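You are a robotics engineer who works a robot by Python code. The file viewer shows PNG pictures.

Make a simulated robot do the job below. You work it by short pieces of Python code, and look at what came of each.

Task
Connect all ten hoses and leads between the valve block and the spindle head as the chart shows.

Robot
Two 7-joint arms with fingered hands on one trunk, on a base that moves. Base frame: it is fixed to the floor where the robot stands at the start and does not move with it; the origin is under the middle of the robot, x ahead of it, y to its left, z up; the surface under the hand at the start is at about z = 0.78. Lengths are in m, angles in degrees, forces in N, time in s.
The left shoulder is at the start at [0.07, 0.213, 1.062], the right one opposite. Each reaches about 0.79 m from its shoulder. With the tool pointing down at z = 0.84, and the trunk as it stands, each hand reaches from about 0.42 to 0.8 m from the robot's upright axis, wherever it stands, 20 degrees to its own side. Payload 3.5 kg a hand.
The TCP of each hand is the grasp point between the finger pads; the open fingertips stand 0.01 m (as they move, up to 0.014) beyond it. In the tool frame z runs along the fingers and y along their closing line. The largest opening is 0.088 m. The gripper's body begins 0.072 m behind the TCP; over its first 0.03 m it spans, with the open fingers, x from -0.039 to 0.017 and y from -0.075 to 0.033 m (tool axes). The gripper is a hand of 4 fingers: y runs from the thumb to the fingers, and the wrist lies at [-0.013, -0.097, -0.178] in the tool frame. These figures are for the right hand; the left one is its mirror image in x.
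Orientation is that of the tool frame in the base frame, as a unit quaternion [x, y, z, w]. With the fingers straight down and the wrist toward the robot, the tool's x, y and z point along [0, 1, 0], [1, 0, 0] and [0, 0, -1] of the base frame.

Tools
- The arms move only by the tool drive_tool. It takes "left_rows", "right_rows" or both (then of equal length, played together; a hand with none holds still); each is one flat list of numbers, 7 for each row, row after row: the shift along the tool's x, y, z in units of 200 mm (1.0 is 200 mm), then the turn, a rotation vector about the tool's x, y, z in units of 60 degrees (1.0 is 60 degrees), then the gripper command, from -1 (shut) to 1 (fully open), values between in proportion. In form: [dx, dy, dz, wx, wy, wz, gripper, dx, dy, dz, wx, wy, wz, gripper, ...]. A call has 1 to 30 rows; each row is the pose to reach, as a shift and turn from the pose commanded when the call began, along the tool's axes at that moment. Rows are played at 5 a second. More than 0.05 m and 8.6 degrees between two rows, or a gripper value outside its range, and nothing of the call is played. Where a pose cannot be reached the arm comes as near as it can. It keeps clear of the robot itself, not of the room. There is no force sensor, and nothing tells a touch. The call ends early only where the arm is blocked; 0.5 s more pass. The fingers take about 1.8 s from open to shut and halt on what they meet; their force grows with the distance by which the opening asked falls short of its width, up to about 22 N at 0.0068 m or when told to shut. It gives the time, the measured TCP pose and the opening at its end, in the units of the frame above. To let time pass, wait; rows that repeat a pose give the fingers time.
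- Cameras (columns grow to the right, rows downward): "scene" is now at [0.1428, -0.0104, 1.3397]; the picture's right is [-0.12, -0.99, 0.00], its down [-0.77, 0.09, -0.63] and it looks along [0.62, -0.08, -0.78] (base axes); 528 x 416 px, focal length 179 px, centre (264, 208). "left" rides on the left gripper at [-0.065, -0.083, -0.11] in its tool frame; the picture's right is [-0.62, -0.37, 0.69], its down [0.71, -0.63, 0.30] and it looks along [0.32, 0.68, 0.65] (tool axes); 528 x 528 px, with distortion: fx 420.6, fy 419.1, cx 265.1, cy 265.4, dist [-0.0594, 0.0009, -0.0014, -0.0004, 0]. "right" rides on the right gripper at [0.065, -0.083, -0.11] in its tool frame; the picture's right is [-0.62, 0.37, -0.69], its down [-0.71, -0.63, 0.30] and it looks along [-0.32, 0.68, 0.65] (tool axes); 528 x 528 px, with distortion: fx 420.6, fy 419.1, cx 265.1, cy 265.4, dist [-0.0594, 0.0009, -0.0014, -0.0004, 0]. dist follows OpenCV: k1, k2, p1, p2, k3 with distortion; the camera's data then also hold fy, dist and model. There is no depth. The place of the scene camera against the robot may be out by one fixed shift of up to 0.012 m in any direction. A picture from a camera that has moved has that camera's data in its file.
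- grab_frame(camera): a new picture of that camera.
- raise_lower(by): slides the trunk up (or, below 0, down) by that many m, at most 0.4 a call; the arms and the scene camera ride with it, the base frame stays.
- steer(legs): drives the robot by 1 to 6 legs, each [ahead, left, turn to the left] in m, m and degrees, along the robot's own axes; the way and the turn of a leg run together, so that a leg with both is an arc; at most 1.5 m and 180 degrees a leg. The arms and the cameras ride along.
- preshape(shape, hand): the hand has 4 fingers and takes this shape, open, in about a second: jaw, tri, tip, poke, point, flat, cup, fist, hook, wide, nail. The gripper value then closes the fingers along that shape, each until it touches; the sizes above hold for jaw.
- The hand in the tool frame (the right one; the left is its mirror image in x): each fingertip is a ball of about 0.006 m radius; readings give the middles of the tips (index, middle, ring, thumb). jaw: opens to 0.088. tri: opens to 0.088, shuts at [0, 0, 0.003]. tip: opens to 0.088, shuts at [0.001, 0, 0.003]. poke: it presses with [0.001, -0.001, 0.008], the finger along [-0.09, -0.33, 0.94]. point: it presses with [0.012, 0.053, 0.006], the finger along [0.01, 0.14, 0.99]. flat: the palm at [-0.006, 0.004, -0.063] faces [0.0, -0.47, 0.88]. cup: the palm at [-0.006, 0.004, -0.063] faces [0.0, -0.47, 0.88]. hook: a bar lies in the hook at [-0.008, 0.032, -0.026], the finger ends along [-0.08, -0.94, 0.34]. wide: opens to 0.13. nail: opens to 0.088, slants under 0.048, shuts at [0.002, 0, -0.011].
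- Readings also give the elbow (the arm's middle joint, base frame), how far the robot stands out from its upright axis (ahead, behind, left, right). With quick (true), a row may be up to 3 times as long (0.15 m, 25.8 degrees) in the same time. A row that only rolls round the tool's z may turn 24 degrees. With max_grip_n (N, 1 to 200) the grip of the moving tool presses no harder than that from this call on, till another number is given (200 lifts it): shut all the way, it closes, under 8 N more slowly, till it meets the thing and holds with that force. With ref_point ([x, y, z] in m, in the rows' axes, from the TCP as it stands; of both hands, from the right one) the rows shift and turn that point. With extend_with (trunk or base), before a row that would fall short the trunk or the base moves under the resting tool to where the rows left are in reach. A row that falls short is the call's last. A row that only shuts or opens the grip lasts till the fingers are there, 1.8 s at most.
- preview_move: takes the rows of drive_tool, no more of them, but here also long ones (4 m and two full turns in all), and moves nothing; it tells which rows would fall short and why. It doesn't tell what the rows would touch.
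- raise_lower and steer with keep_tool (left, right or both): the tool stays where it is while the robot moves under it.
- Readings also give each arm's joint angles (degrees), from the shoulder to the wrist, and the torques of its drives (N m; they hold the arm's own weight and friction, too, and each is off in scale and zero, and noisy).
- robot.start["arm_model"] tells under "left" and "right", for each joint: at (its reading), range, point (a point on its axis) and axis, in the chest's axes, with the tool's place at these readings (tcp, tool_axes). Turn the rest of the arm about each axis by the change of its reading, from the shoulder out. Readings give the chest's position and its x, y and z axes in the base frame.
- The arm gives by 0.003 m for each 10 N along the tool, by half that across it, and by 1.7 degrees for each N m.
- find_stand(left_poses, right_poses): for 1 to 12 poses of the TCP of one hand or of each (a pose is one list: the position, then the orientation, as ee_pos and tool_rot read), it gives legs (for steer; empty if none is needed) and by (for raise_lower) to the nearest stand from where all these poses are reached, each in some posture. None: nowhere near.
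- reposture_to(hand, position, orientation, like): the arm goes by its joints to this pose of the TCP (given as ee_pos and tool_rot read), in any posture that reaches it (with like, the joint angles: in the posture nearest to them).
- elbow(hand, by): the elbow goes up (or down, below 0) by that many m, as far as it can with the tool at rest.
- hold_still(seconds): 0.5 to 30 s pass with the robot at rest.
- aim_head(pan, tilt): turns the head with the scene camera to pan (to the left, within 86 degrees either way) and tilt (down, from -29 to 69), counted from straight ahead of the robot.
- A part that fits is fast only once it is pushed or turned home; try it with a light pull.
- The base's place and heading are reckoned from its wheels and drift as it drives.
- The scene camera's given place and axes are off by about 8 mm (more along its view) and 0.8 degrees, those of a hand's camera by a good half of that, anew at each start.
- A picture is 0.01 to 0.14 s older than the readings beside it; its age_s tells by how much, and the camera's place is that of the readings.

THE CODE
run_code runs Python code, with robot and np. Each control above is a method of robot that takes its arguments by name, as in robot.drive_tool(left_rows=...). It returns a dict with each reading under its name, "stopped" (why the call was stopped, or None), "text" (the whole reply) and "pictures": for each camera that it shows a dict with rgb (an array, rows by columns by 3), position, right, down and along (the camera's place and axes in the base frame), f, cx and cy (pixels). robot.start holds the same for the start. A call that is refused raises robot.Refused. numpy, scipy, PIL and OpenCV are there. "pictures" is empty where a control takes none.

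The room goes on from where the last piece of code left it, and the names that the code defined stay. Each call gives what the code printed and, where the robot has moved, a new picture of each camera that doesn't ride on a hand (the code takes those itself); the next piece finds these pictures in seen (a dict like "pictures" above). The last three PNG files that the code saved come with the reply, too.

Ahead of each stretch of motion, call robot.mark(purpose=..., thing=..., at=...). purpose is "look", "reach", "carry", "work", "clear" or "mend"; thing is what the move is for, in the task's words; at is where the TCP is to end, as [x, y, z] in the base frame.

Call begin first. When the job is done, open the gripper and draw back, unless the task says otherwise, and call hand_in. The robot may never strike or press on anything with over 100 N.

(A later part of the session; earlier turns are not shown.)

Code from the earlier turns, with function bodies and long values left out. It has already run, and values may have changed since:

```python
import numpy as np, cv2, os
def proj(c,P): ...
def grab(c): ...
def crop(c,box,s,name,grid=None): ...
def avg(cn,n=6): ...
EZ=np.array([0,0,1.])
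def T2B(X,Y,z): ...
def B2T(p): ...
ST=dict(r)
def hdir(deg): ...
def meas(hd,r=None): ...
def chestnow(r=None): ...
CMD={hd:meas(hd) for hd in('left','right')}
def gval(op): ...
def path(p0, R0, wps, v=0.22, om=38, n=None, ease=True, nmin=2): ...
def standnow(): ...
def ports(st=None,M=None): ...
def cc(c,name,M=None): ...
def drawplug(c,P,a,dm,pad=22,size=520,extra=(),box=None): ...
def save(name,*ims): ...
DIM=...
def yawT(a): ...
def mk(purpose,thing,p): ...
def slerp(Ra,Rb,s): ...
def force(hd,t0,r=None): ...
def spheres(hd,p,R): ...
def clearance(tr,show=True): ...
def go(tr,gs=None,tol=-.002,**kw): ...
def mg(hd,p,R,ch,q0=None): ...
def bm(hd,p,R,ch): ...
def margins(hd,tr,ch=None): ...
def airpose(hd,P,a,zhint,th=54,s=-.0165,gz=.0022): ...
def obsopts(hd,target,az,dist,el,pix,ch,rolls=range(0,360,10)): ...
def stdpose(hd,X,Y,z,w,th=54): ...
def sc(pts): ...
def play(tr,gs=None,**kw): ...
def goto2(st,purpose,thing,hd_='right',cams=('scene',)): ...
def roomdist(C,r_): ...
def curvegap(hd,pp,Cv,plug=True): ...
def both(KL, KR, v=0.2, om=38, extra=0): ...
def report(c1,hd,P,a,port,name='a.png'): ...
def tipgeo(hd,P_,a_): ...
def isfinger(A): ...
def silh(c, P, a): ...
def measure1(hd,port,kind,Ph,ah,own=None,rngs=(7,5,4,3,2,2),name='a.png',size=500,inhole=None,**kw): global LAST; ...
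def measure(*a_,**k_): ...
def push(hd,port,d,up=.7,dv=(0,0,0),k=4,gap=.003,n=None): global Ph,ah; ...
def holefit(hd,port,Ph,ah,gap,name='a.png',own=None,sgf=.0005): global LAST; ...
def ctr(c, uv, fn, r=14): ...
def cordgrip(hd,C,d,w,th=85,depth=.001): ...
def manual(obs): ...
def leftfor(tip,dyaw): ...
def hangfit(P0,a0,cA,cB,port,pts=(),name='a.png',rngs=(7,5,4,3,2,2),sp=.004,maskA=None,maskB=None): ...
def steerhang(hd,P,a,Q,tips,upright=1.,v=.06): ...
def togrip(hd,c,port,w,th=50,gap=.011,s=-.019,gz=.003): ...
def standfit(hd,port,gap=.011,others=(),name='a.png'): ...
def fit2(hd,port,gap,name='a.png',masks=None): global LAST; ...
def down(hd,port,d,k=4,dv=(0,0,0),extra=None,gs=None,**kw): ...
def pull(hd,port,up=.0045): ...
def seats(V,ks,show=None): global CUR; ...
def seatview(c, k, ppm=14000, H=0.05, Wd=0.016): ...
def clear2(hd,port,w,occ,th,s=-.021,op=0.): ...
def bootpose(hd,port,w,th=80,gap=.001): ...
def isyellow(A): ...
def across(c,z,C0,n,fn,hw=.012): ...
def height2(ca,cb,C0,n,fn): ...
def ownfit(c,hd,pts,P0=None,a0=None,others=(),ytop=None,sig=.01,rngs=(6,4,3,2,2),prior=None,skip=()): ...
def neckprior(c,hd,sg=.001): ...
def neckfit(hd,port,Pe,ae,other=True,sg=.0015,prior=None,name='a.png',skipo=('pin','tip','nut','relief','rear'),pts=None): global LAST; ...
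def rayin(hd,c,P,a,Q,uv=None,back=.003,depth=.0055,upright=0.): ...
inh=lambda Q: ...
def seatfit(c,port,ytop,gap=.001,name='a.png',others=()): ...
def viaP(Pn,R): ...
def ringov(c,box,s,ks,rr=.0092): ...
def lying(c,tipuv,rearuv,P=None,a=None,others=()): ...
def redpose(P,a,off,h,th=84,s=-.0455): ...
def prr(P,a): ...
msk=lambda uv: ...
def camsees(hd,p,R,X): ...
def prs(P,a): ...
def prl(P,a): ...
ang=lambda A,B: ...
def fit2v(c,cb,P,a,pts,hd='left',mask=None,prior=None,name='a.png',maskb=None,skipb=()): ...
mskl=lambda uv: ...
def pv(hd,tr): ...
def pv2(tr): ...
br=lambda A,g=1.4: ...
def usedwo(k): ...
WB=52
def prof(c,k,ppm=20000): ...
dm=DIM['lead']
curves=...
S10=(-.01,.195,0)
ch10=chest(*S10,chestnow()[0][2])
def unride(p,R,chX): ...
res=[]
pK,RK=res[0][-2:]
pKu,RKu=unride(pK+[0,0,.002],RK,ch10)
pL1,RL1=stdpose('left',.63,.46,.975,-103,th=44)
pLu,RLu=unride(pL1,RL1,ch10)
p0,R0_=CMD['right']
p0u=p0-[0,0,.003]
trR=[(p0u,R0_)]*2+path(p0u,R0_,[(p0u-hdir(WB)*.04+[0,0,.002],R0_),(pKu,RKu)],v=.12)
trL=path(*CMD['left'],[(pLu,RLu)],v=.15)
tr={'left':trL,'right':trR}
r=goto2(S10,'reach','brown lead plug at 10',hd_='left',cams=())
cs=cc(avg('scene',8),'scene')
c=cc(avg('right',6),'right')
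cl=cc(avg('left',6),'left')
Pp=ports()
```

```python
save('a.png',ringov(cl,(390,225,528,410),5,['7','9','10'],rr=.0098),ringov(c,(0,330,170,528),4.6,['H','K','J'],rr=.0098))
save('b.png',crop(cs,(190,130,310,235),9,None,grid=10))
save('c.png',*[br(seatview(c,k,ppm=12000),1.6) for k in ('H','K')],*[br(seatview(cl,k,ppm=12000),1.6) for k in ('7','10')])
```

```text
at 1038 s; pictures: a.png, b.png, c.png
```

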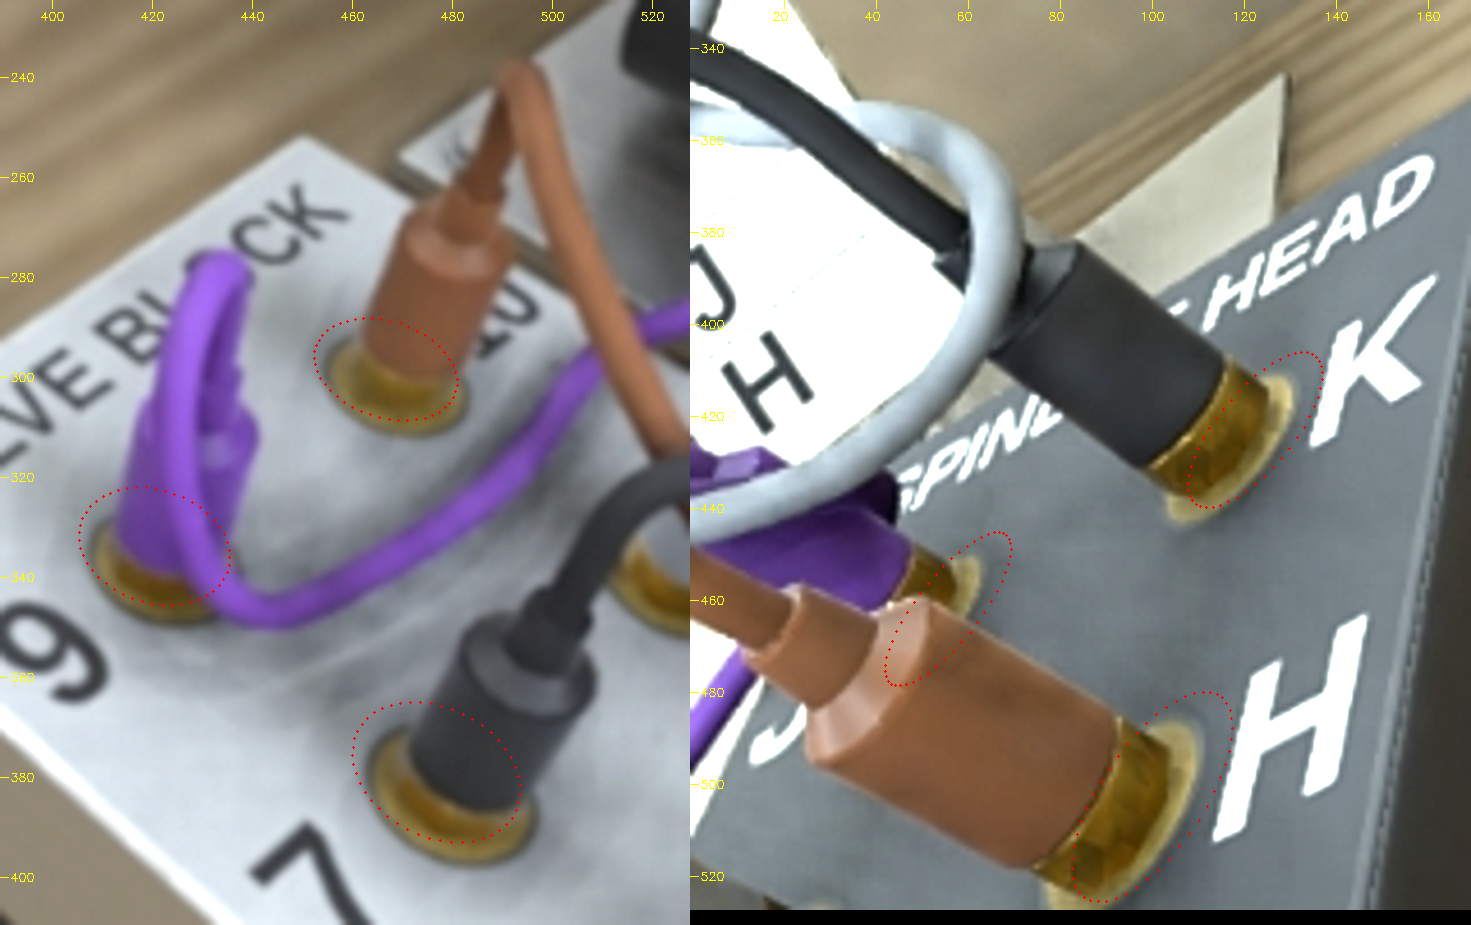

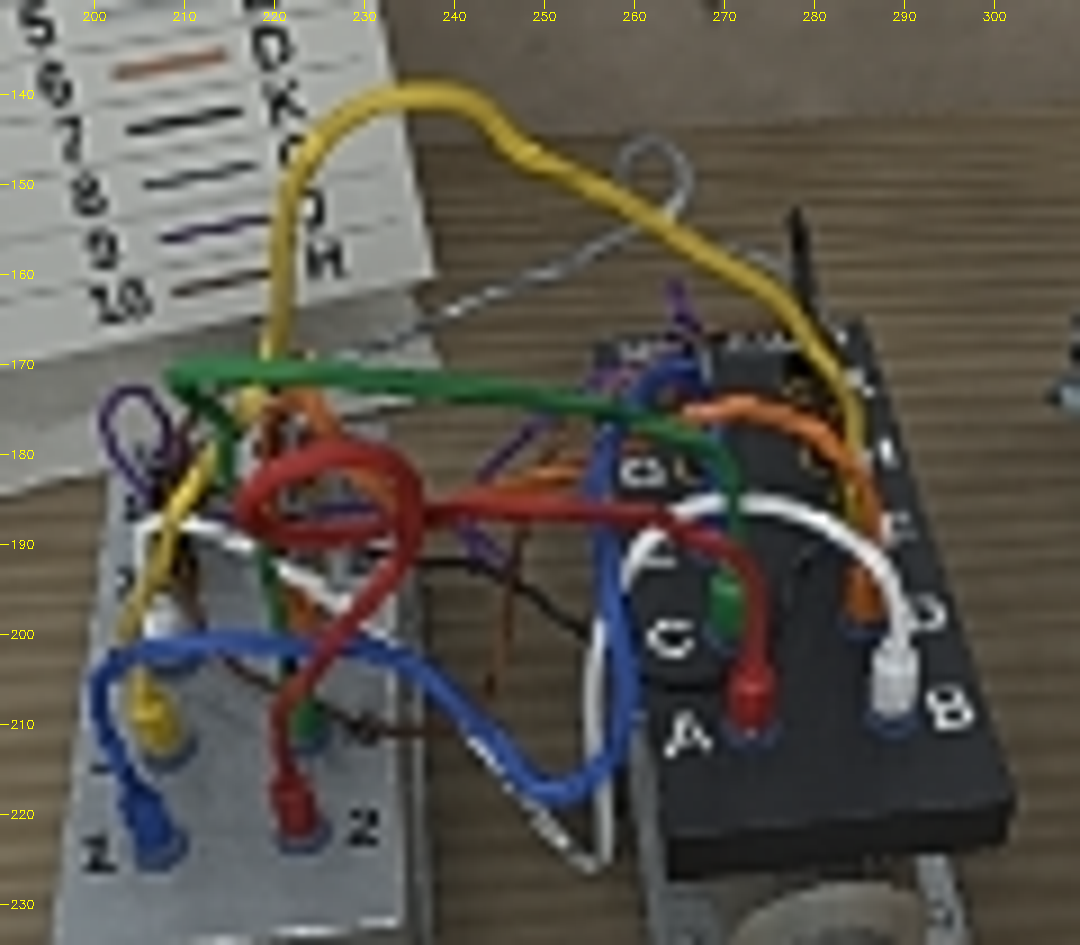

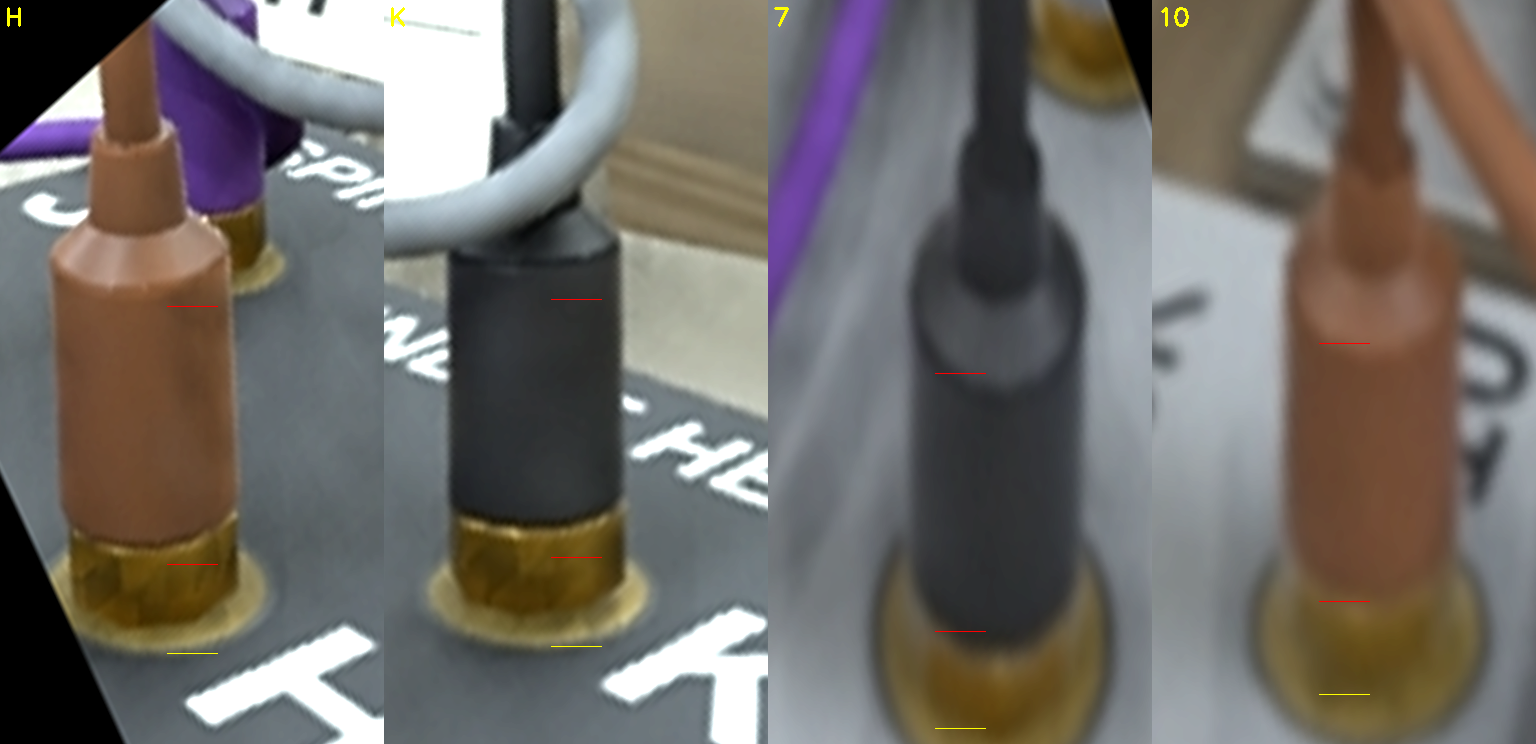

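```python
manual([(cl,{'7':(480.0,383.2),'10':(468.7,301.7),'9':(422.6,337.8)},.7),(c,{'K':(116.8,426.3),'H':(93.2,506.3)},.7)])
ch=chestnow();Q10=ports()['10'];QK=ports()['K']
sh=Q10-T2B(.6544,.287,.8594);print(B2T(sh)*1e3)
cv={k:v+sh for k,v in curves.items()}
cv['purlow']=np.array([Q10+T2B(*v) for v in[(-.026,.046,.014),(-.026,.026,.012),(-.022,.003,.01),(-.016,-.03,.004)]])
with usedwo('10'):
 for s,th in ((-.0165,42),(-.0165,50),(-.019,45),(-.037,42),(-.037,55)):
  for w in (-105,-115,-125):
    p,R=airpose('left',Q10+[0,0,.003],-EZ,hdir(w),th=th,s=s,gz=.002)
    d=roomdist(*spheres('left',p-[0,0,.003],R))
    print(s,th,w,bm('left',p,R,ch),{k:round(v*1e3) for k,v in d.items() if v<.05},{k:curvegap('left',(p,R),v,False) for k,v in cv.items() if k not in('yel','ora','wht')})
with usedwo('K'):
 for th in (54,66):
  for w in (70,85,100):
    p,R=airpose('right',QK+[0,0,.002],-EZ,hdir(w),th=th,s=-.0165,gz=.0022);d=roomdist(*spheres('right',p-[0,0,.002],R))
    print(th,w,bm('right',p,R,ch),{k:round(v*1e3) for k,v in d.items() if v<.05})
```

```text
[-8.9  8.8  0.1  0.1  0.1 24.5] [-1.2  1.7 -1.1  0.9 -1.2  1.3  2.   0.8  3.2  1.  -0.1  0.2  0.7]
[-3.0556  2.4894  0.0198]
-0.0165 42 -105 50 {'valve': 4, 'plugs': 5} {'grey': 20, 'pur': -5, 'brn': -1, 'blk': 6, 'purlow': 0}
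-0.0165 42 -115 45 {'valve': 4, 'plugs': 5} {'grey': 24, 'pur': -10, 'brn': 6, 'blk': 15, 'purlow': 1}
-0.0165 42 -125 18 {'valve': 4, 'plugs': 2} {'grey': 28, 'pur': -17, 'brn': 13, 'blk': 25, 'purlow': 2}
-0.0165 50 -105 51 {'valve': 4, 'plugs': 5} {'grey': 21, 'pur': -4, 'brn': 6, 'blk': 8, 'purlow': 0}
-0.0165 50 -115 38 {'valve': 4, 'plugs': 0} {'grey': 25, 'pur': -14, 'brn': 13, 'blk': 18, 'purlow': 1}
-0.0165 50 -125 -99 {'valve': 4, 'plugs': -3} {'grey': 29, 'pur': -16, 'brn': 21, 'blk': 26, 'purlow': 2}
-0.019 45 -105 51 {'valve': 6, 'plugs': 5} {'grey': 19, 'pur': -4, 'brn': 1, 'blk': 7, 'purlow': 3}
-0.019 45 -115 43 {'valve': 6, 'plugs': 5} {'grey': 23, 'pur': -11, 'brn': 8, 'blk': 17, 'purlow': 3}
-0.019 45 -125 -99 {'valve': 6, 'plugs': 2} {'grey': 27, 'pur': -18, 'brn': 16, 'blk': 26, 'purlow': 4}
-0.037 42 -105 51 {'valve': 25, 'plugs': 10} {'grey': 16, 'pur': 10, 'brn': -7, 'blk': 14, 'purlow': 20}
-0.037 42 -115 46 {'valve': 25, 'plugs': 14} {'grey': 20, 'pur': 5, 'brn': 0, 'blk': 21, 'purlow': 20}
-0.037 42 -125 22 {'valve': 25, 'plugs': 17} {'grey': 22, 'pur': 3, 'brn': 5, 'blk': 27, 'purlow': 20}
-0.037 55 -105 53 {'valve': 24, 'plugs': 5} {'grey': 17, 'pur': -1, 'brn': 1, 'blk': 13, 'purlow': 20}
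-0.037 55 -115 35 {'valve': 24, 'plugs': 12} {'grey': 20, 'pur': -7, 'brn': 7, 'blk': 22, 'purlow': 20}
-0.037 55 -125 -99 {'valve': 24, 'plugs': 12} {'grey': 22, 'pur': -7, 'brn': 11, 'blk': 29, 'purlow': 20}
54 70 53 {'spindle': 3, 'plugs': 0}
54 85 62 {'spindle': 3, 'plugs': 5}
54 100 57 {'spindle': 3, 'plugs': 10}
66 70 54 {'spindle': 3, 'plugs': 2}
66 85 64 {'spindle': 1, 'plugs': 5}
66 100 55 {'spindle': -1, 'plugs': 10}
at 1038 s; pictures: none, as the robot has not moved
```

```python
pG10,RG10=airpose('left',Q10+[0,0,.004],-EZ,hdir(-113),th=46,s=-.036,gz=.001)
pGK,RGK=airpose('right',QK+[0,0,.0025],-EZ,hdir(97),th=55,s=-.0175,gz=.0022)
pP10=pG10-RG10[:,2]*.028+[0,0,.004];pPK=pGK-RGK[:,2]*.032
KL=[(pG10-RG10[:,2]*.10+[0,0,.005],RG10),(pP10,RG10)]
KR=[(pGK-RGK[:,2]*.075+T2B(-.006,0,-.012),slerp(CMD['right'][1],RGK,.85)),(pPK,RGK)]
trL,trR=both(KL,KR,v=[.15,.08]);tr={'left':trL,'right':trR}
print(pv2(tr),margins('left',trL),margins('right',trR))
print({k:min(curvegap('left',pp,v,False) for pp in trL) for k,v in cv.items()})
mk('reach','brown lead plug at 10 and black lead plug at K',pP10)
r=go(tr,{'left':[gval(.018)]*len(trL),'right':[gval(.028)]*len(trR)})
c=cc(avg('right',4),'right');cl=cc(avg('left',4),'left')
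save('a.png',cl['rgb'],c['rgb'])
CUR='brown';dm=DIM['lead']
save('b.png',drawplug(cl,Q10+[0,0,.004],-EZ,dm,40,600,extra=[Q10]),drawplug(c,QK+[0,0,.0025],-EZ,dm,40,600,extra=[QK]))
```

```text
left hand would fall short: row 7 (row 7: the arm is stretched; short by 0.006 m and 0.0 degrees; another posture of the arm reaches the last pose; with extend_with the robot looks for a place from which the rows are in reach) [45, 43, 38, 33, 27, 11, -99, 14, 26, 35, 40, 42] [48, 51, 56, 61, 67, 66, 65, 64, 63, 62, 61, 61]
{'yel': 108, 'ora': 86, 'grey': 37, 'pur': 11, 'brn': 3, 'blk': 28, 'wht': 71, 'purlow': 43}
rows 12 near: {'l-plugs': (25, 11), 'r-spindle': (25, 11), 'r-plugs': (17, 11)}
left hand would fall short: row 7 (row 7: the arm is stretched; short by 0.006 m and 0.0 degrees; another posture of the arm reaches the last pose; with extend_with the robot looks for a place from which the rows are in reach)
left fingertips at the last pose, as now bent (base frame): [[0.731, 0.081, 0.926], [0.737, 0.087, 0.916], [0.749, 0.138, 0.941], [0.707, 0.107, 0.921]]
right fingertips at the last pose, as now bent (base frame): [[0.664, -0.146, 0.939], [0.663, -0.154, 0.927], [0.63, -0.197, 0.945], [0.628, -0.143, 0.933]]
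Traceback (most recent call last):
  File "code619", line 10, in <module>
    r=go(tr,{'left':[gval(.018)]*len(trL),'right':[gval(.028)]*len(trR)})
  File "code55", line 33, in go
    if not preview(tr): raise RuntimeError('out of reach')
                        ^^^^^^^^^^^^^^^^^^^^^^^^^^^^^^^^^^
RuntimeError: out of reach
at 1038 s; pictures: scene
```

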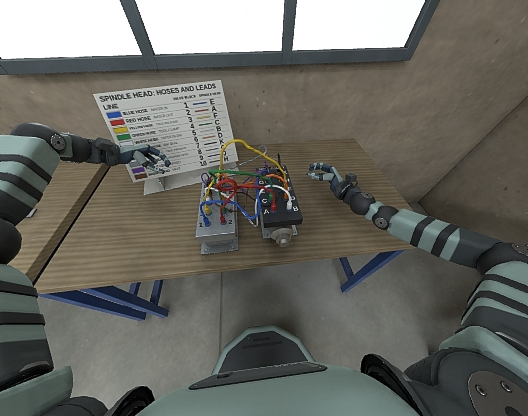

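```python
pG10,RG10=airpose('left',Q10+[0,0,.004],-EZ,hdir(-111),th=45,s=-.036,gz=.001)
pP10=pG10-RG10[:,2]*.028+[0,0,.004]
KL=[(T2B(.652,.362,.965),slerp(CMD['left'][1],RG10,.6)),(pP10,RG10)]
trL,trR=both(KL,KR,v=[.15,.08]);tr={'left':trL,'right':trR}
print(pv2(tr),margins('left',trL))
gaps={k:min(curvegap('left',pp,v,False) for pp in trL) for k,v in cv.items()};print(gaps)
assert min(margins('left',trL))>10 and min(gaps.values())>-3
mk('reach','brown lead plug at 10 and black lead plug at K',pP10)
r=go(tr,{'left':[gval(.018)]*len(trL),'right':[gval(.028)]*len(trR)})
c=cc(avg('right',4),'right');cl=cc(avg('left',4),'left')
save('a.png',cl['rgb'],c['rgb'])
CUR='brown';dm=DIM['lead']
save('b.png',drawplug(cl,Q10+[0,0,.004],-EZ,dm,40,600,extra=[Q10]),drawplug(c,QK+[0,0,.0025],-EZ,dm,40,600,extra=[QK]))
```

```text
ok [45, 49, 50, 51, 50, 50, 49, 49, 48, 47, 47, 46]
{'yel': 103, 'ora': 84, 'grey': 36, 'pur': 12, 'brn': 1, 'blk': 26, 'wht': 69, 'purlow': 43}
rows 12 near: {'l-plugs': (25, 11), 'r-spindle': (25, 11), 'r-plugs': (17, 11)}
at 1041 s; pictures: scene, a.png, b.png
```

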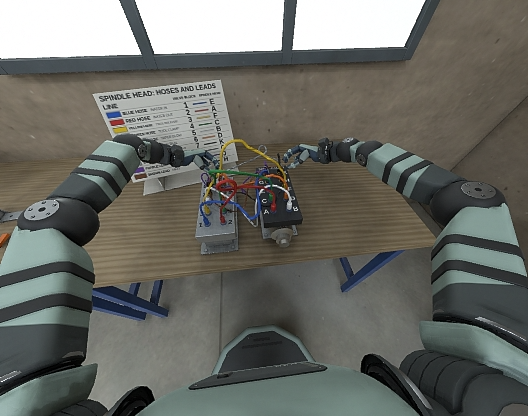

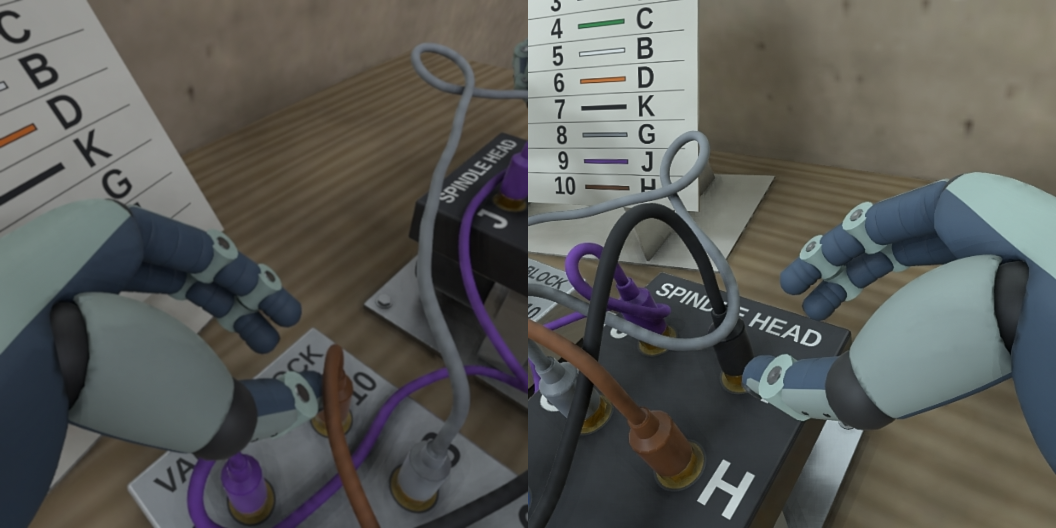

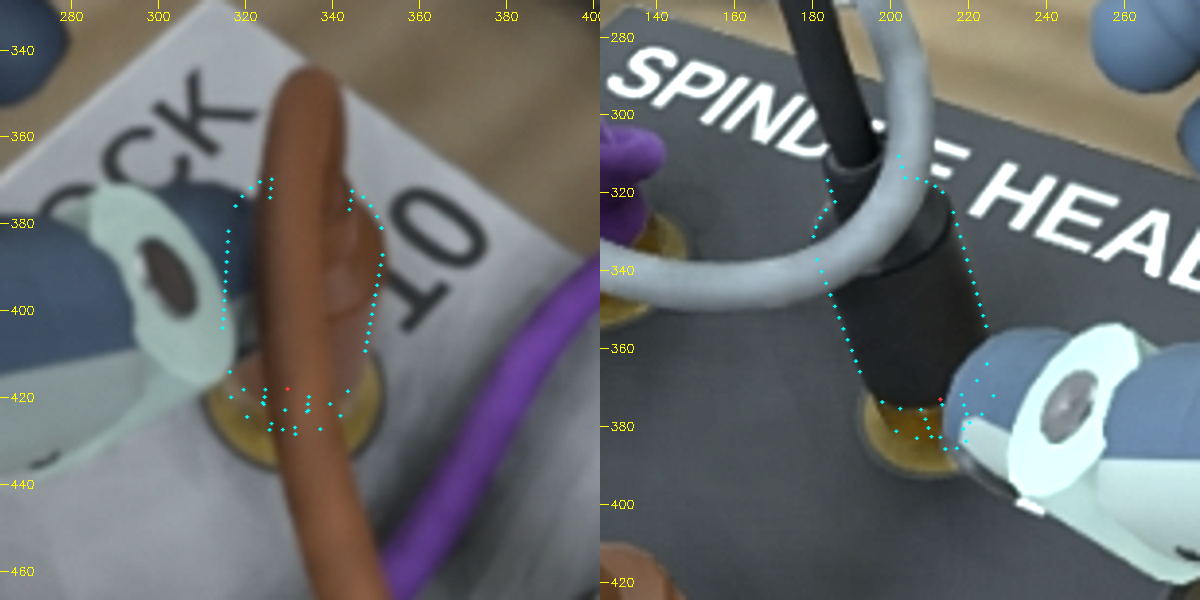

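```python
trL,trR=both([(pG10,RG10)],[(pGK,RGK)],v=.05);n=len(trL)
trL=list(trL)+[trL[-1]]*4;trR=list(trR)+[trR[-1]]*4
gL=[gval(.018)]*n+[gval(.011),gval(.004),-1,-1];gR=[gval(.028)]*n+[gval(.02),gval(.013),-1,-1]
mk('reach','brown lead plug at 10 and black lead plug at K',pG10)
r=play({'left':trL,'right':trR},{'left':gL,'right':gR},max_grip_n=18)
t0L=np.array(ST['left_joint torques']);t0R=np.array(ST['right_joint torques'])
for hd in CMD:print(hd,r[hd+'_opening'],B2T(meas(hd)[0]-CMD[hd][0])*1e3,np.array(r[hd+'_fingertips'])[[0,1,3]].tolist())
grab('left');c=cc(avg('right',4),'right');cl=cc(avg('left',4),'left')
save('a.png',br(cl['rgb']),c['rgb'])
save('b.png',drawplug(cl,Q10+[0,0,.004],-EZ,dm,40,600,extra=[Q10]),drawplug(c,QK+[0,0,.0025],-EZ,dm,40,600,extra=[QK]))
```

```text
left 0.0065 [ 1.0231 -0.8654  1.4731] [[-0.0059, 0.005, 0.0019], [0.0088, 0.0109, 0.004], [-0.0002, -0.0063, 0.0007]]
right 0.0116 [ 0.3451 -1.1136 -0.0041] [[0.0071, 0.0112, 0.003], [-0.0085, 0.01, 0.002], [0.0003, -0.0103, 0.0009]]
at 1045 s; pictures: scene, a.png, b.png
```

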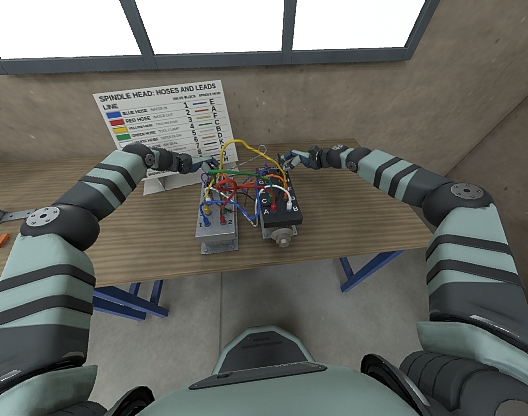

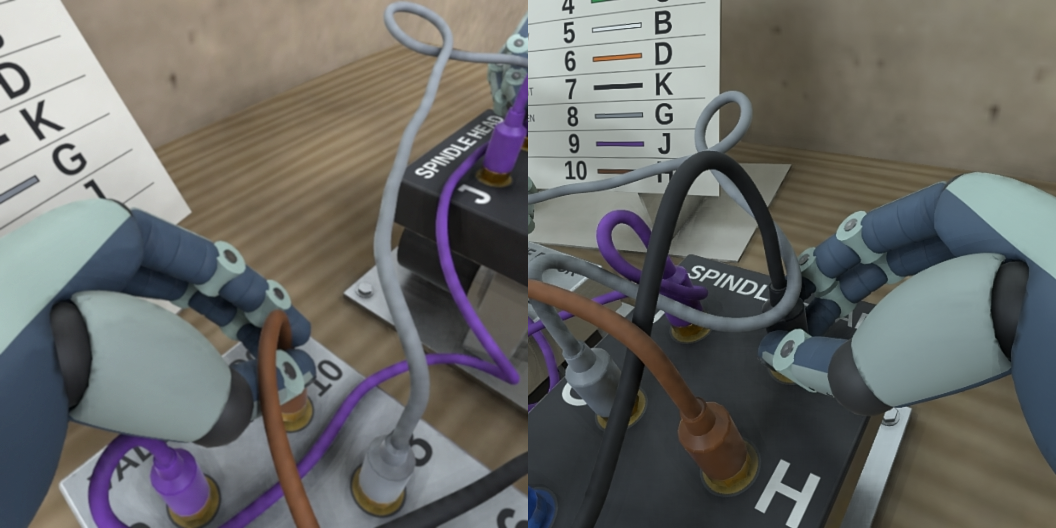

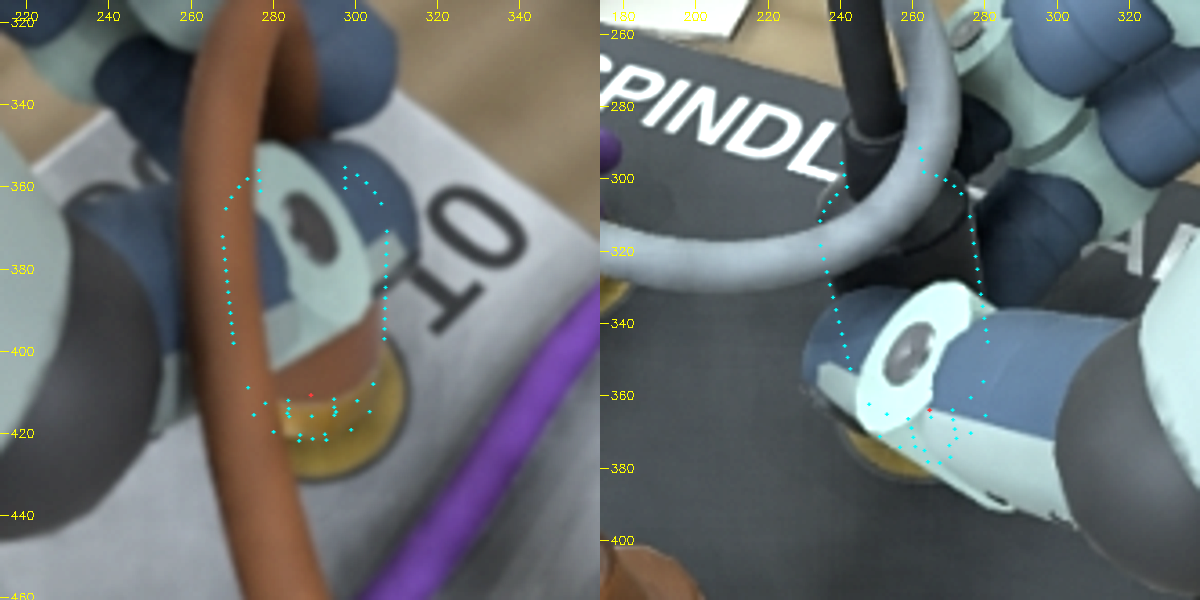

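```python
cl0,cr0=cl,c
def press2(dl,dr,k=4,what='brown lead home in port 10 and black lead home in port K'):
    tr={}
    for hd,d in(('left',dl),('right',dr)):
        if d: p0,R0_=CMD[hd];tr[hd]=[(p0-[0,0,d*(i+1)/k],R0_) for i in range(k)]
    mk('work',what,list(tr.values())[0][-1][0]);r=play(tr)
    for hd,t_ in(('left',t0L),('right',t0R)):print(hd,force(hd,t_),r[hd+'_opening'],(B2T(meas(hd)[0]-CMD[hd][0])*1e3).round(1),np.array(r[hd+'_fingertips'])[[0,1,3]].tolist())
    grab('left');return cc(avg('left',5),'left'),cc(avg('right',5),'right')
cl,c=press2(.010,.009)
sv=lambda c_,k,H=.05:br(seatview(c_,k,ppm=9000,H=H),1.5)
def sv2(c_,k,lo=-.03,H=.05,ppm=9000,Wd=.016):
    Qk=ports()[k];v=Qk-c_['position'];v[2]=0;v/=np.linalg.norm(v);n=np.cross(v,EZ)
    zs=np.arange(H,lo,-1/ppm);xs=np.arange(-Wd,Wd,1/ppm);P_=Qk+zs[:,None,None]*EZ+xs[None,:,None]*n
    uv=proj(c_,P_.reshape(-1,3)).reshape(len(zs),len(xs),2).astype(np.float32);A=br(cv2.remap(c_['rgb'],uv[...,0],uv[...,1],cv2.INTER_CUBIC),1.7)
    cv2.putText(A,k,(5,25),0,.8,(255,255,0),2);return A
save('a.png',sv2(cl0,'10'),sv2(cl,'10'),sv2(cl,'8'),sv2(cr0,'K'),sv2(c,'K'),sv2(c,'H'))
```

```text
left [ 1.  -0.2  8.6] 0.0053 [ 1.  -0.2  6.6] [[-0.0084, 0.0038, 0.0023], [0.0076, 0.01, 0.0034], [-0.0009, -0.0058, 0.0009]]
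right [ 1.3 -0.9  9.1] 0.0116 [ 0.5 -1.2  7.2] [[0.0071, 0.0112, 0.003], [-0.0067, 0.0088, 0.0023], [0.0012, -0.0093, 0.0016]]
at 1046 s; pictures: scene, a.png
```

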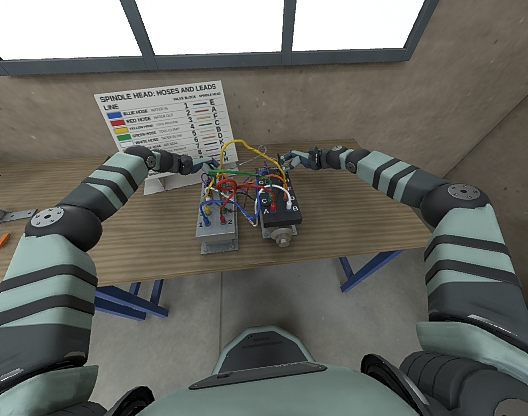

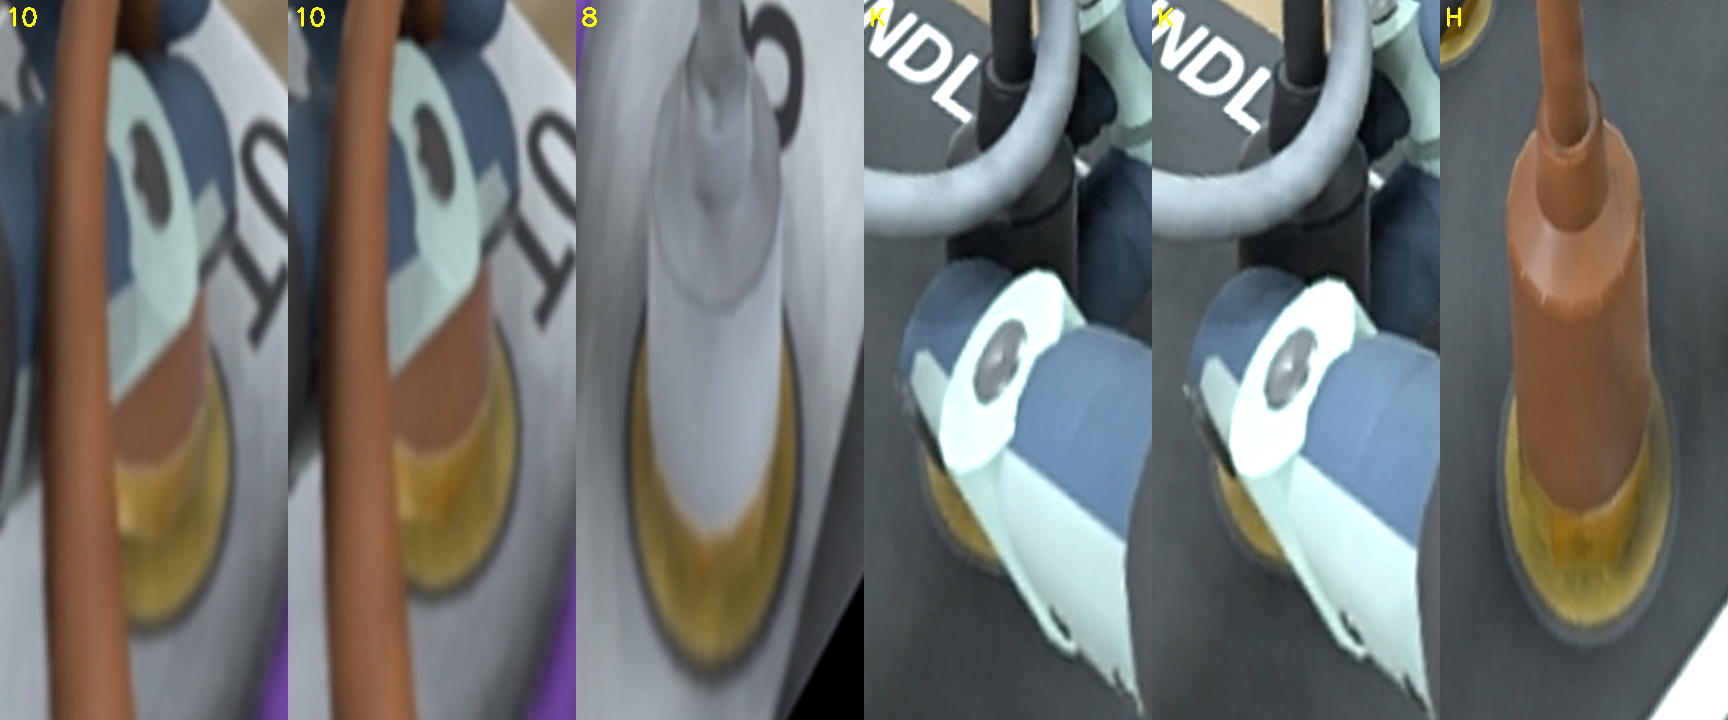

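```python
cl1,cr1=cl,c
cl,c=press2(.007,.006,k=3)
save('a.png',sv2(cl1,'10'),sv2(cl,'10'),sv2(cl,'8'),sv2(cr1,'K'),sv2(c,'K'),sv2(c,'H'))
for c_,k in((cl0,'10'),(cl1,'10'),(cl,'10'),(cl,'8'),(cr0,'K'),(cr1,'K'),(c,'K')):
    d=ports()[k]-c_['position'];print(k,round(-d[2]/np.hypot(*d[:2]),3),end=' ')
```

```text
left [ 1.6  0.2 16.9] 0.0054 [ 1.7 -0.6 13.1] [[-0.0084, 0.0038, 0.0023], [0.0076, 0.01, 0.0034], [-0.0009, -0.0058, 0.0009]]
right [ 1.7 -0.8 14.6] 0.0118 [ 0.3 -1.4 10.3] [[0.0071, 0.0112, 0.003], [-0.0061, 0.0104, 0.0018], [0.0035, -0.0084, 0.0011]]
10 1.97 10 1.92 10 1.841 8 2.569 K 1.35 K 1.307 K 1.257
at 1047 s; pictures: scene, a.png
```

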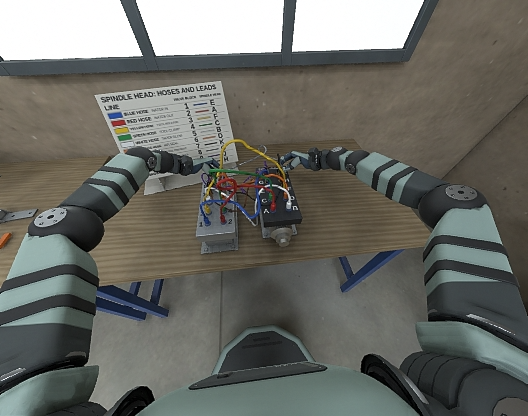

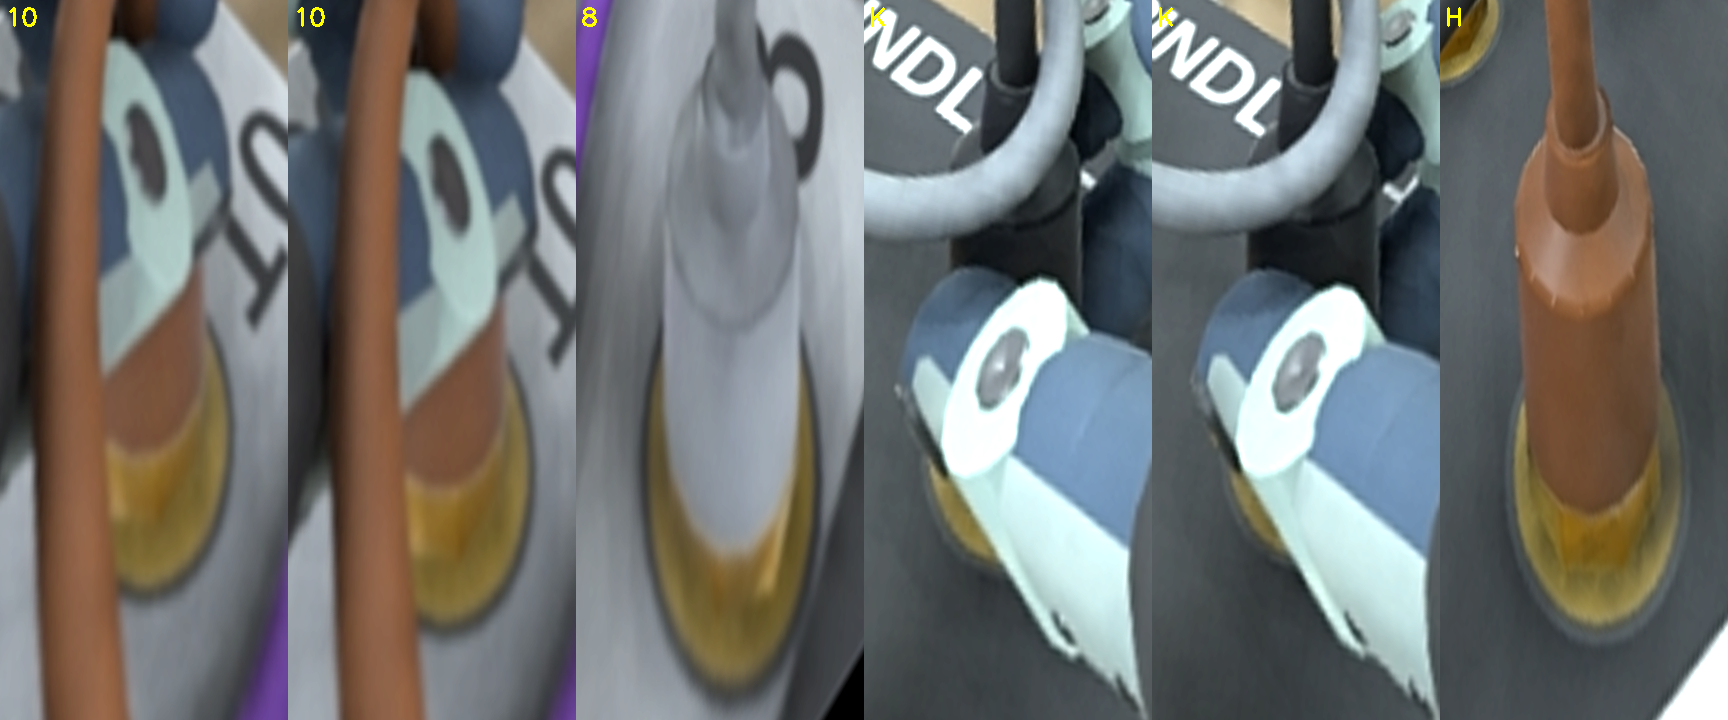

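```python
cl2,cr2=cl,c
offs=[(.0015,0,.001),(0,.0015,.002),(-.0015,0,.003),(0,-.0015,.0035),(0,0,.0035)]
tr={hd:[(CMD[hd][0]+T2B(u,v,-w),CMD[hd][1]) for u,v,w in offs] for hd in CMD}
mk('work','brown lead home in port 10 and black lead home in port K',tr['left'][-1][0]);r=play(tr,max_grip_n=22)
for hd,t_ in(('left',t0L),('right',t0R)):print(hd,force(hd,t_),r[hd+'_opening'],(B2T(meas(hd)[0]-CMD[hd][0])*1e3).round(1),np.array(r[hd+'_fingertips'])[[0,1,3]].tolist())
grab('left');cl,c=cc(avg('left',6),'left'),cc(avg('right',6),'right')
save('a.png',sv2(cl2,'10'),sv2(cl,'10'),sv2(cl,'8'),sv2(cr2,'K'),sv2(c,'K'),sv2(c,'H'))
for c_,k in((cl,'10'),(cl,'8'),(c,'K'),(c,'H')):
    d=ports()[k]-c_['position'];print(k,round(-d[2]/np.hypot(*d[:2]),3),end=' ')
save('b.png',br(cl['rgb']),c['rgb'])
```

```text
left [-0.4  1.5 19.4] 0.0049 [-0.3  0.7 15. ] [[-0.0097, 0.0035, 0.0018], [0.0133, 0.0093, 0.0035], [-0.0033, -0.0025, 0.0014]]
right [-0.5 -1.  17.5] 0.0112 [ 0.1 -1.5 14.3] [[0.0079, 0.011, 0.0026], [-0.0085, 0.0104, 0.0027], [0.0035, -0.0084, 0.0011]]
10 1.78 8 2.456 K 1.229 H 1.734
at 1048 s; pictures: scene, a.png, b.png
```

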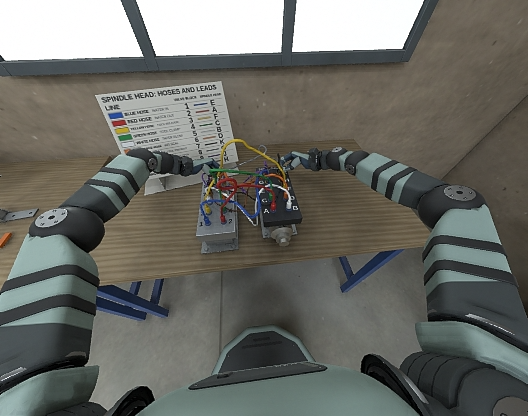

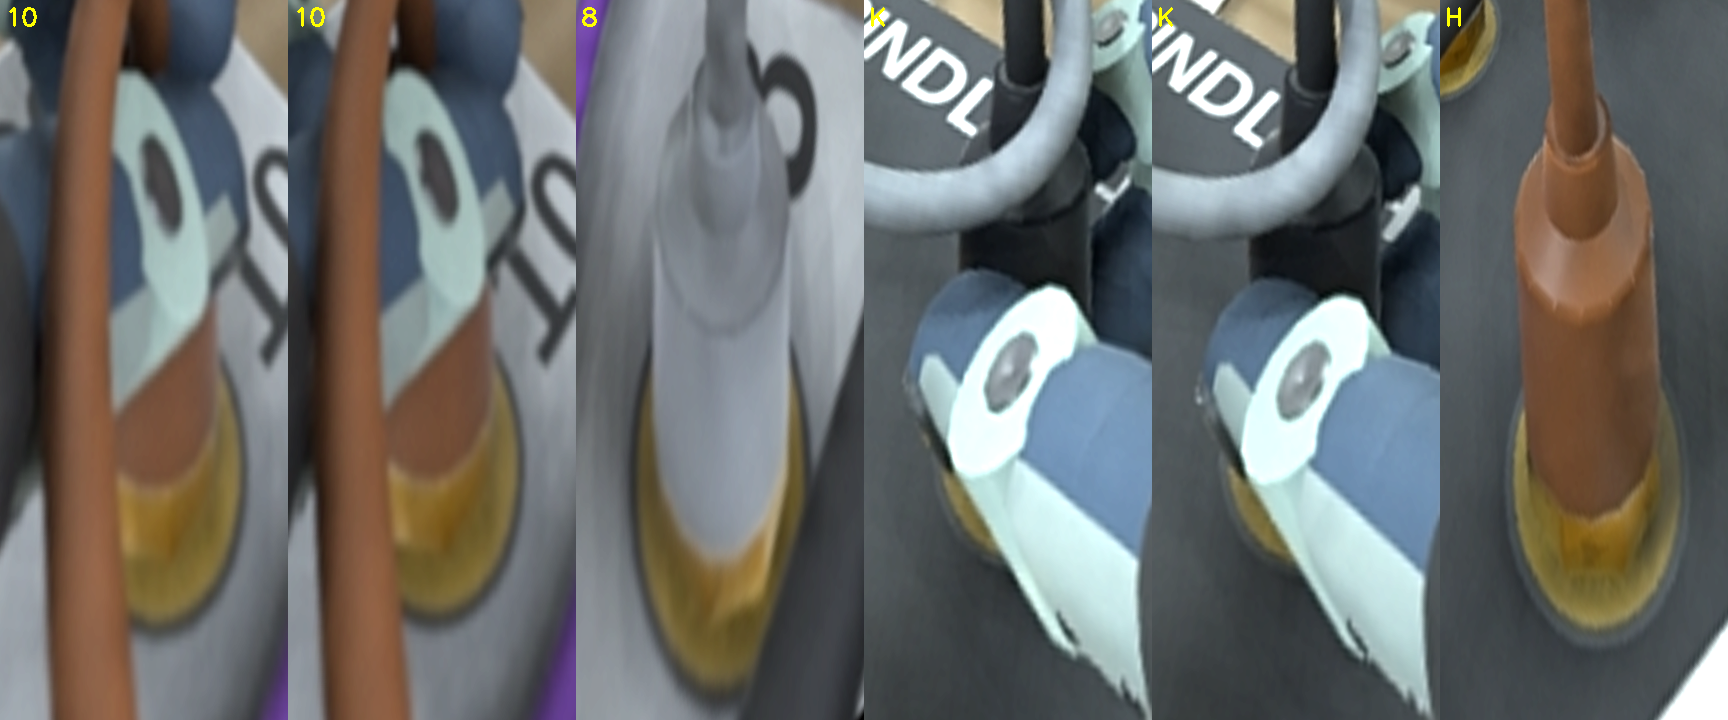

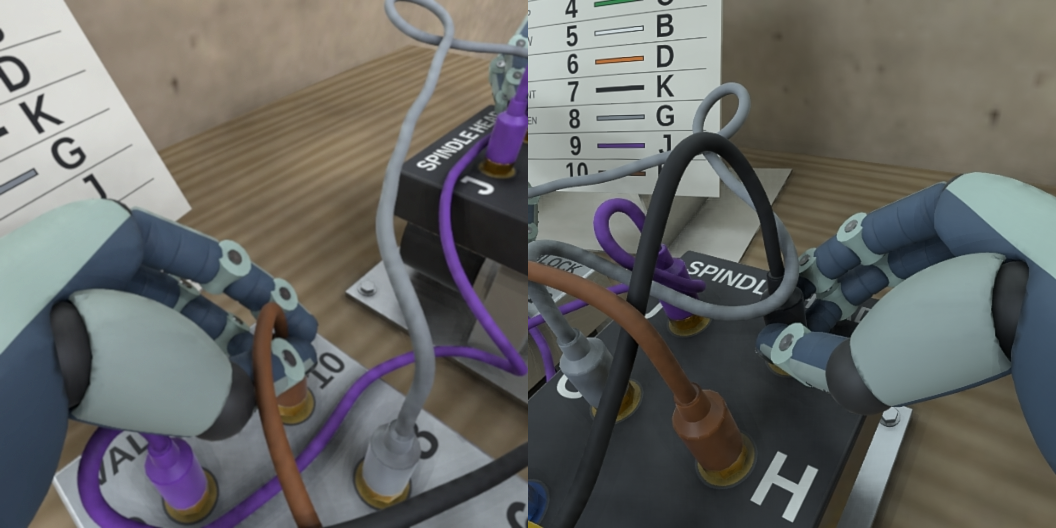

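```python
cl3,cr3=cl,c
tr={}
for hd in CMD:
    p1,R1_=CMD[hd];pm=meas(hd)[0];p2=p1.copy();p2[2]=pm[2]+.0015+.004;tr[hd]=path(p1,R1_,[(p2,R1_)],n=4)
mk('work','brown lead in port 10 and black lead in port K, light pull',tr['left'][-1][0]);r=play(tr,max_grip_n=18)
for hd,t_ in(('left',t0L),('right',t0R)):print(hd,force(hd,t_),r[hd+'_opening'],(B2T(meas(hd)[0]-CMD[hd][0])*1e3).round(1),np.array(r[hd+'_fingertips'])[[0,1,3]].tolist())
grab('left');cl,c=cc(avg('left',6),'left'),cc(avg('right',6),'right')
save('a.png',sv2(cl3,'10'),sv2(cl,'10'),sv2(cl,'8'),sv2(cr3,'K'),sv2(c,'K'),sv2(c,'H'))
for c_,k in((cl,'10'),(cl,'8'),(c,'K'),(c,'H')):
    d=ports()[k]-c_['position'];print(k,round(-d[2]/np.hypot(*d[:2]),3),end=' ')
```

```text
left [ -1.7  -2.  -10.4] 0.0042 [ 0.  -1.4 -2.7] [[-0.0059, 0.0016, 0.0015], [0.0084, 0.0109, 0.0048], [-0.0014, -0.0027, 0.0006]]
right [-1.5  0.3 -1.9] 0.0111 [ 1.5 -0.7 -1.5] [[0.0068, 0.0111, 0.003], [-0.0072, 0.0086, 0.0026], [-0.0026, -0.0093, 0.0012]]
10 1.947 8 2.707 K 1.361 H 1.952
at 1050 s; pictures: scene, a.png
```

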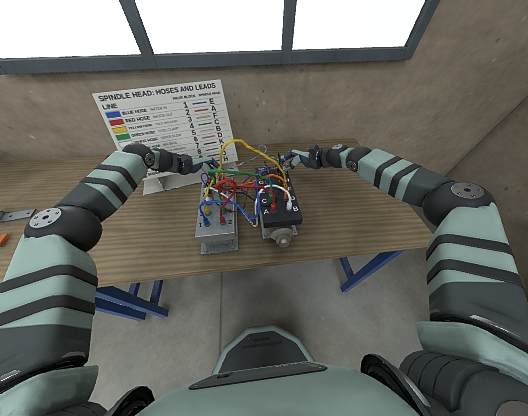

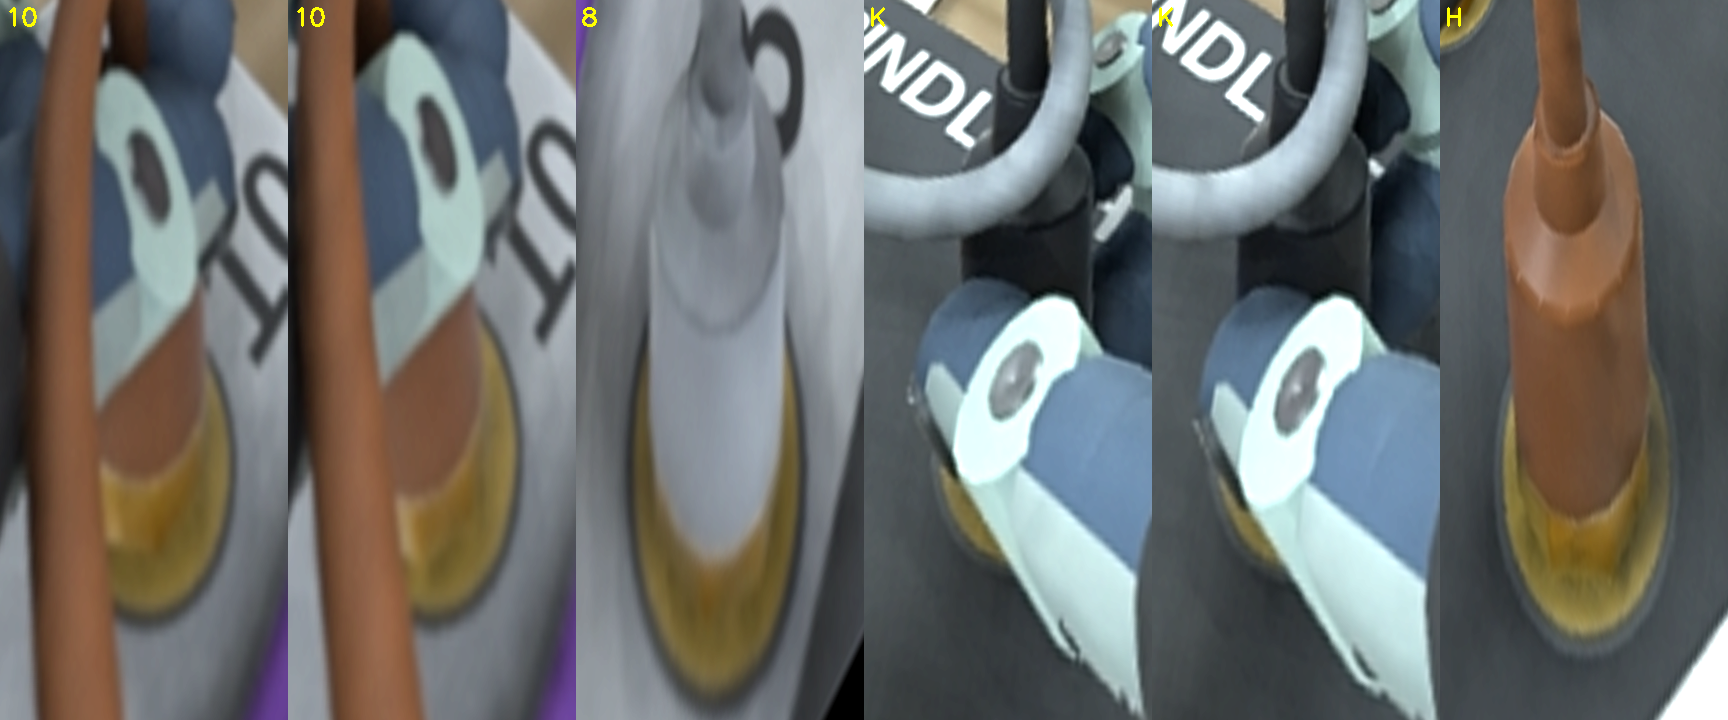

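```python
ch=chestnow();pl,Rl=CMD['left'];pr_,Rr=CMD['right']
cands=[(ang(Rl,R)-.3*mg('left',p,R,ch),p,R) for p,R in obsopts('left',Q10+[0,0,.015],116,.27,21,(435,420),ch,rolls=range(0,360,5)) if ang(Rl,R)<70]
_,pLo,RLo=min(cands,key=lambda x:x[0]);print(B2T(pLo),yawT(RLo[:,2]),mg('left',pLo,RLo,ch),ang(Rl,RLo))
pKo=pK+T2B(-.012,-.004,0)
plu=pl-[0,0,.003];pru=pr_-[0,0,.0015]
KL=[(plu-Rl[:,2]*.035+[0,0,.004],Rl),(T2B(.645,.385,.955),slerp(Rl,RLo,.35)),(pLo,RLo)]
KR=[(pru-Rr[:,2]*.035,Rr),(pru-Rr[:,2]*.075+T2B(-.012,0,-.018),slerp(Rr,RK,.4)),(pKo,RK)]
trL,trR=both(KL,KR,v=[.07,.13,.14])
trL=[(plu,Rl)]*2+list(trL);trR=[(pru,Rr)]*2+list(trR);tr={'left':trL,'right':trR}
with usedwo('10'),usedwo('K'):w_=clearance(tr)
print(pv2(tr),margins('left',trL),{k:min(curvegap('left',pp,v,False) for pp in trL) for k,v in cv.items()})
```

```text
[0.6486 0.4217 0.9195] -86.31160664910843 51 40.44646606047593
rows 14 near: {'l-valve': (24, 0), 'l-plugs': (11, 0), 'r-spindle': (7, 0), 'r-plugs': (9, 0)}
ok [47, 49, 49, 47, 45, 46, 51, 54, 56, 58, 57, 54, 48, 45] {'yel': 76, 'ora': 73, 'grey': 18, 'pur': 1, 'brn': -1, 'blk': 17, 'wht': 59, 'purlow': 16}
at 1050 s; pictures: scene
```

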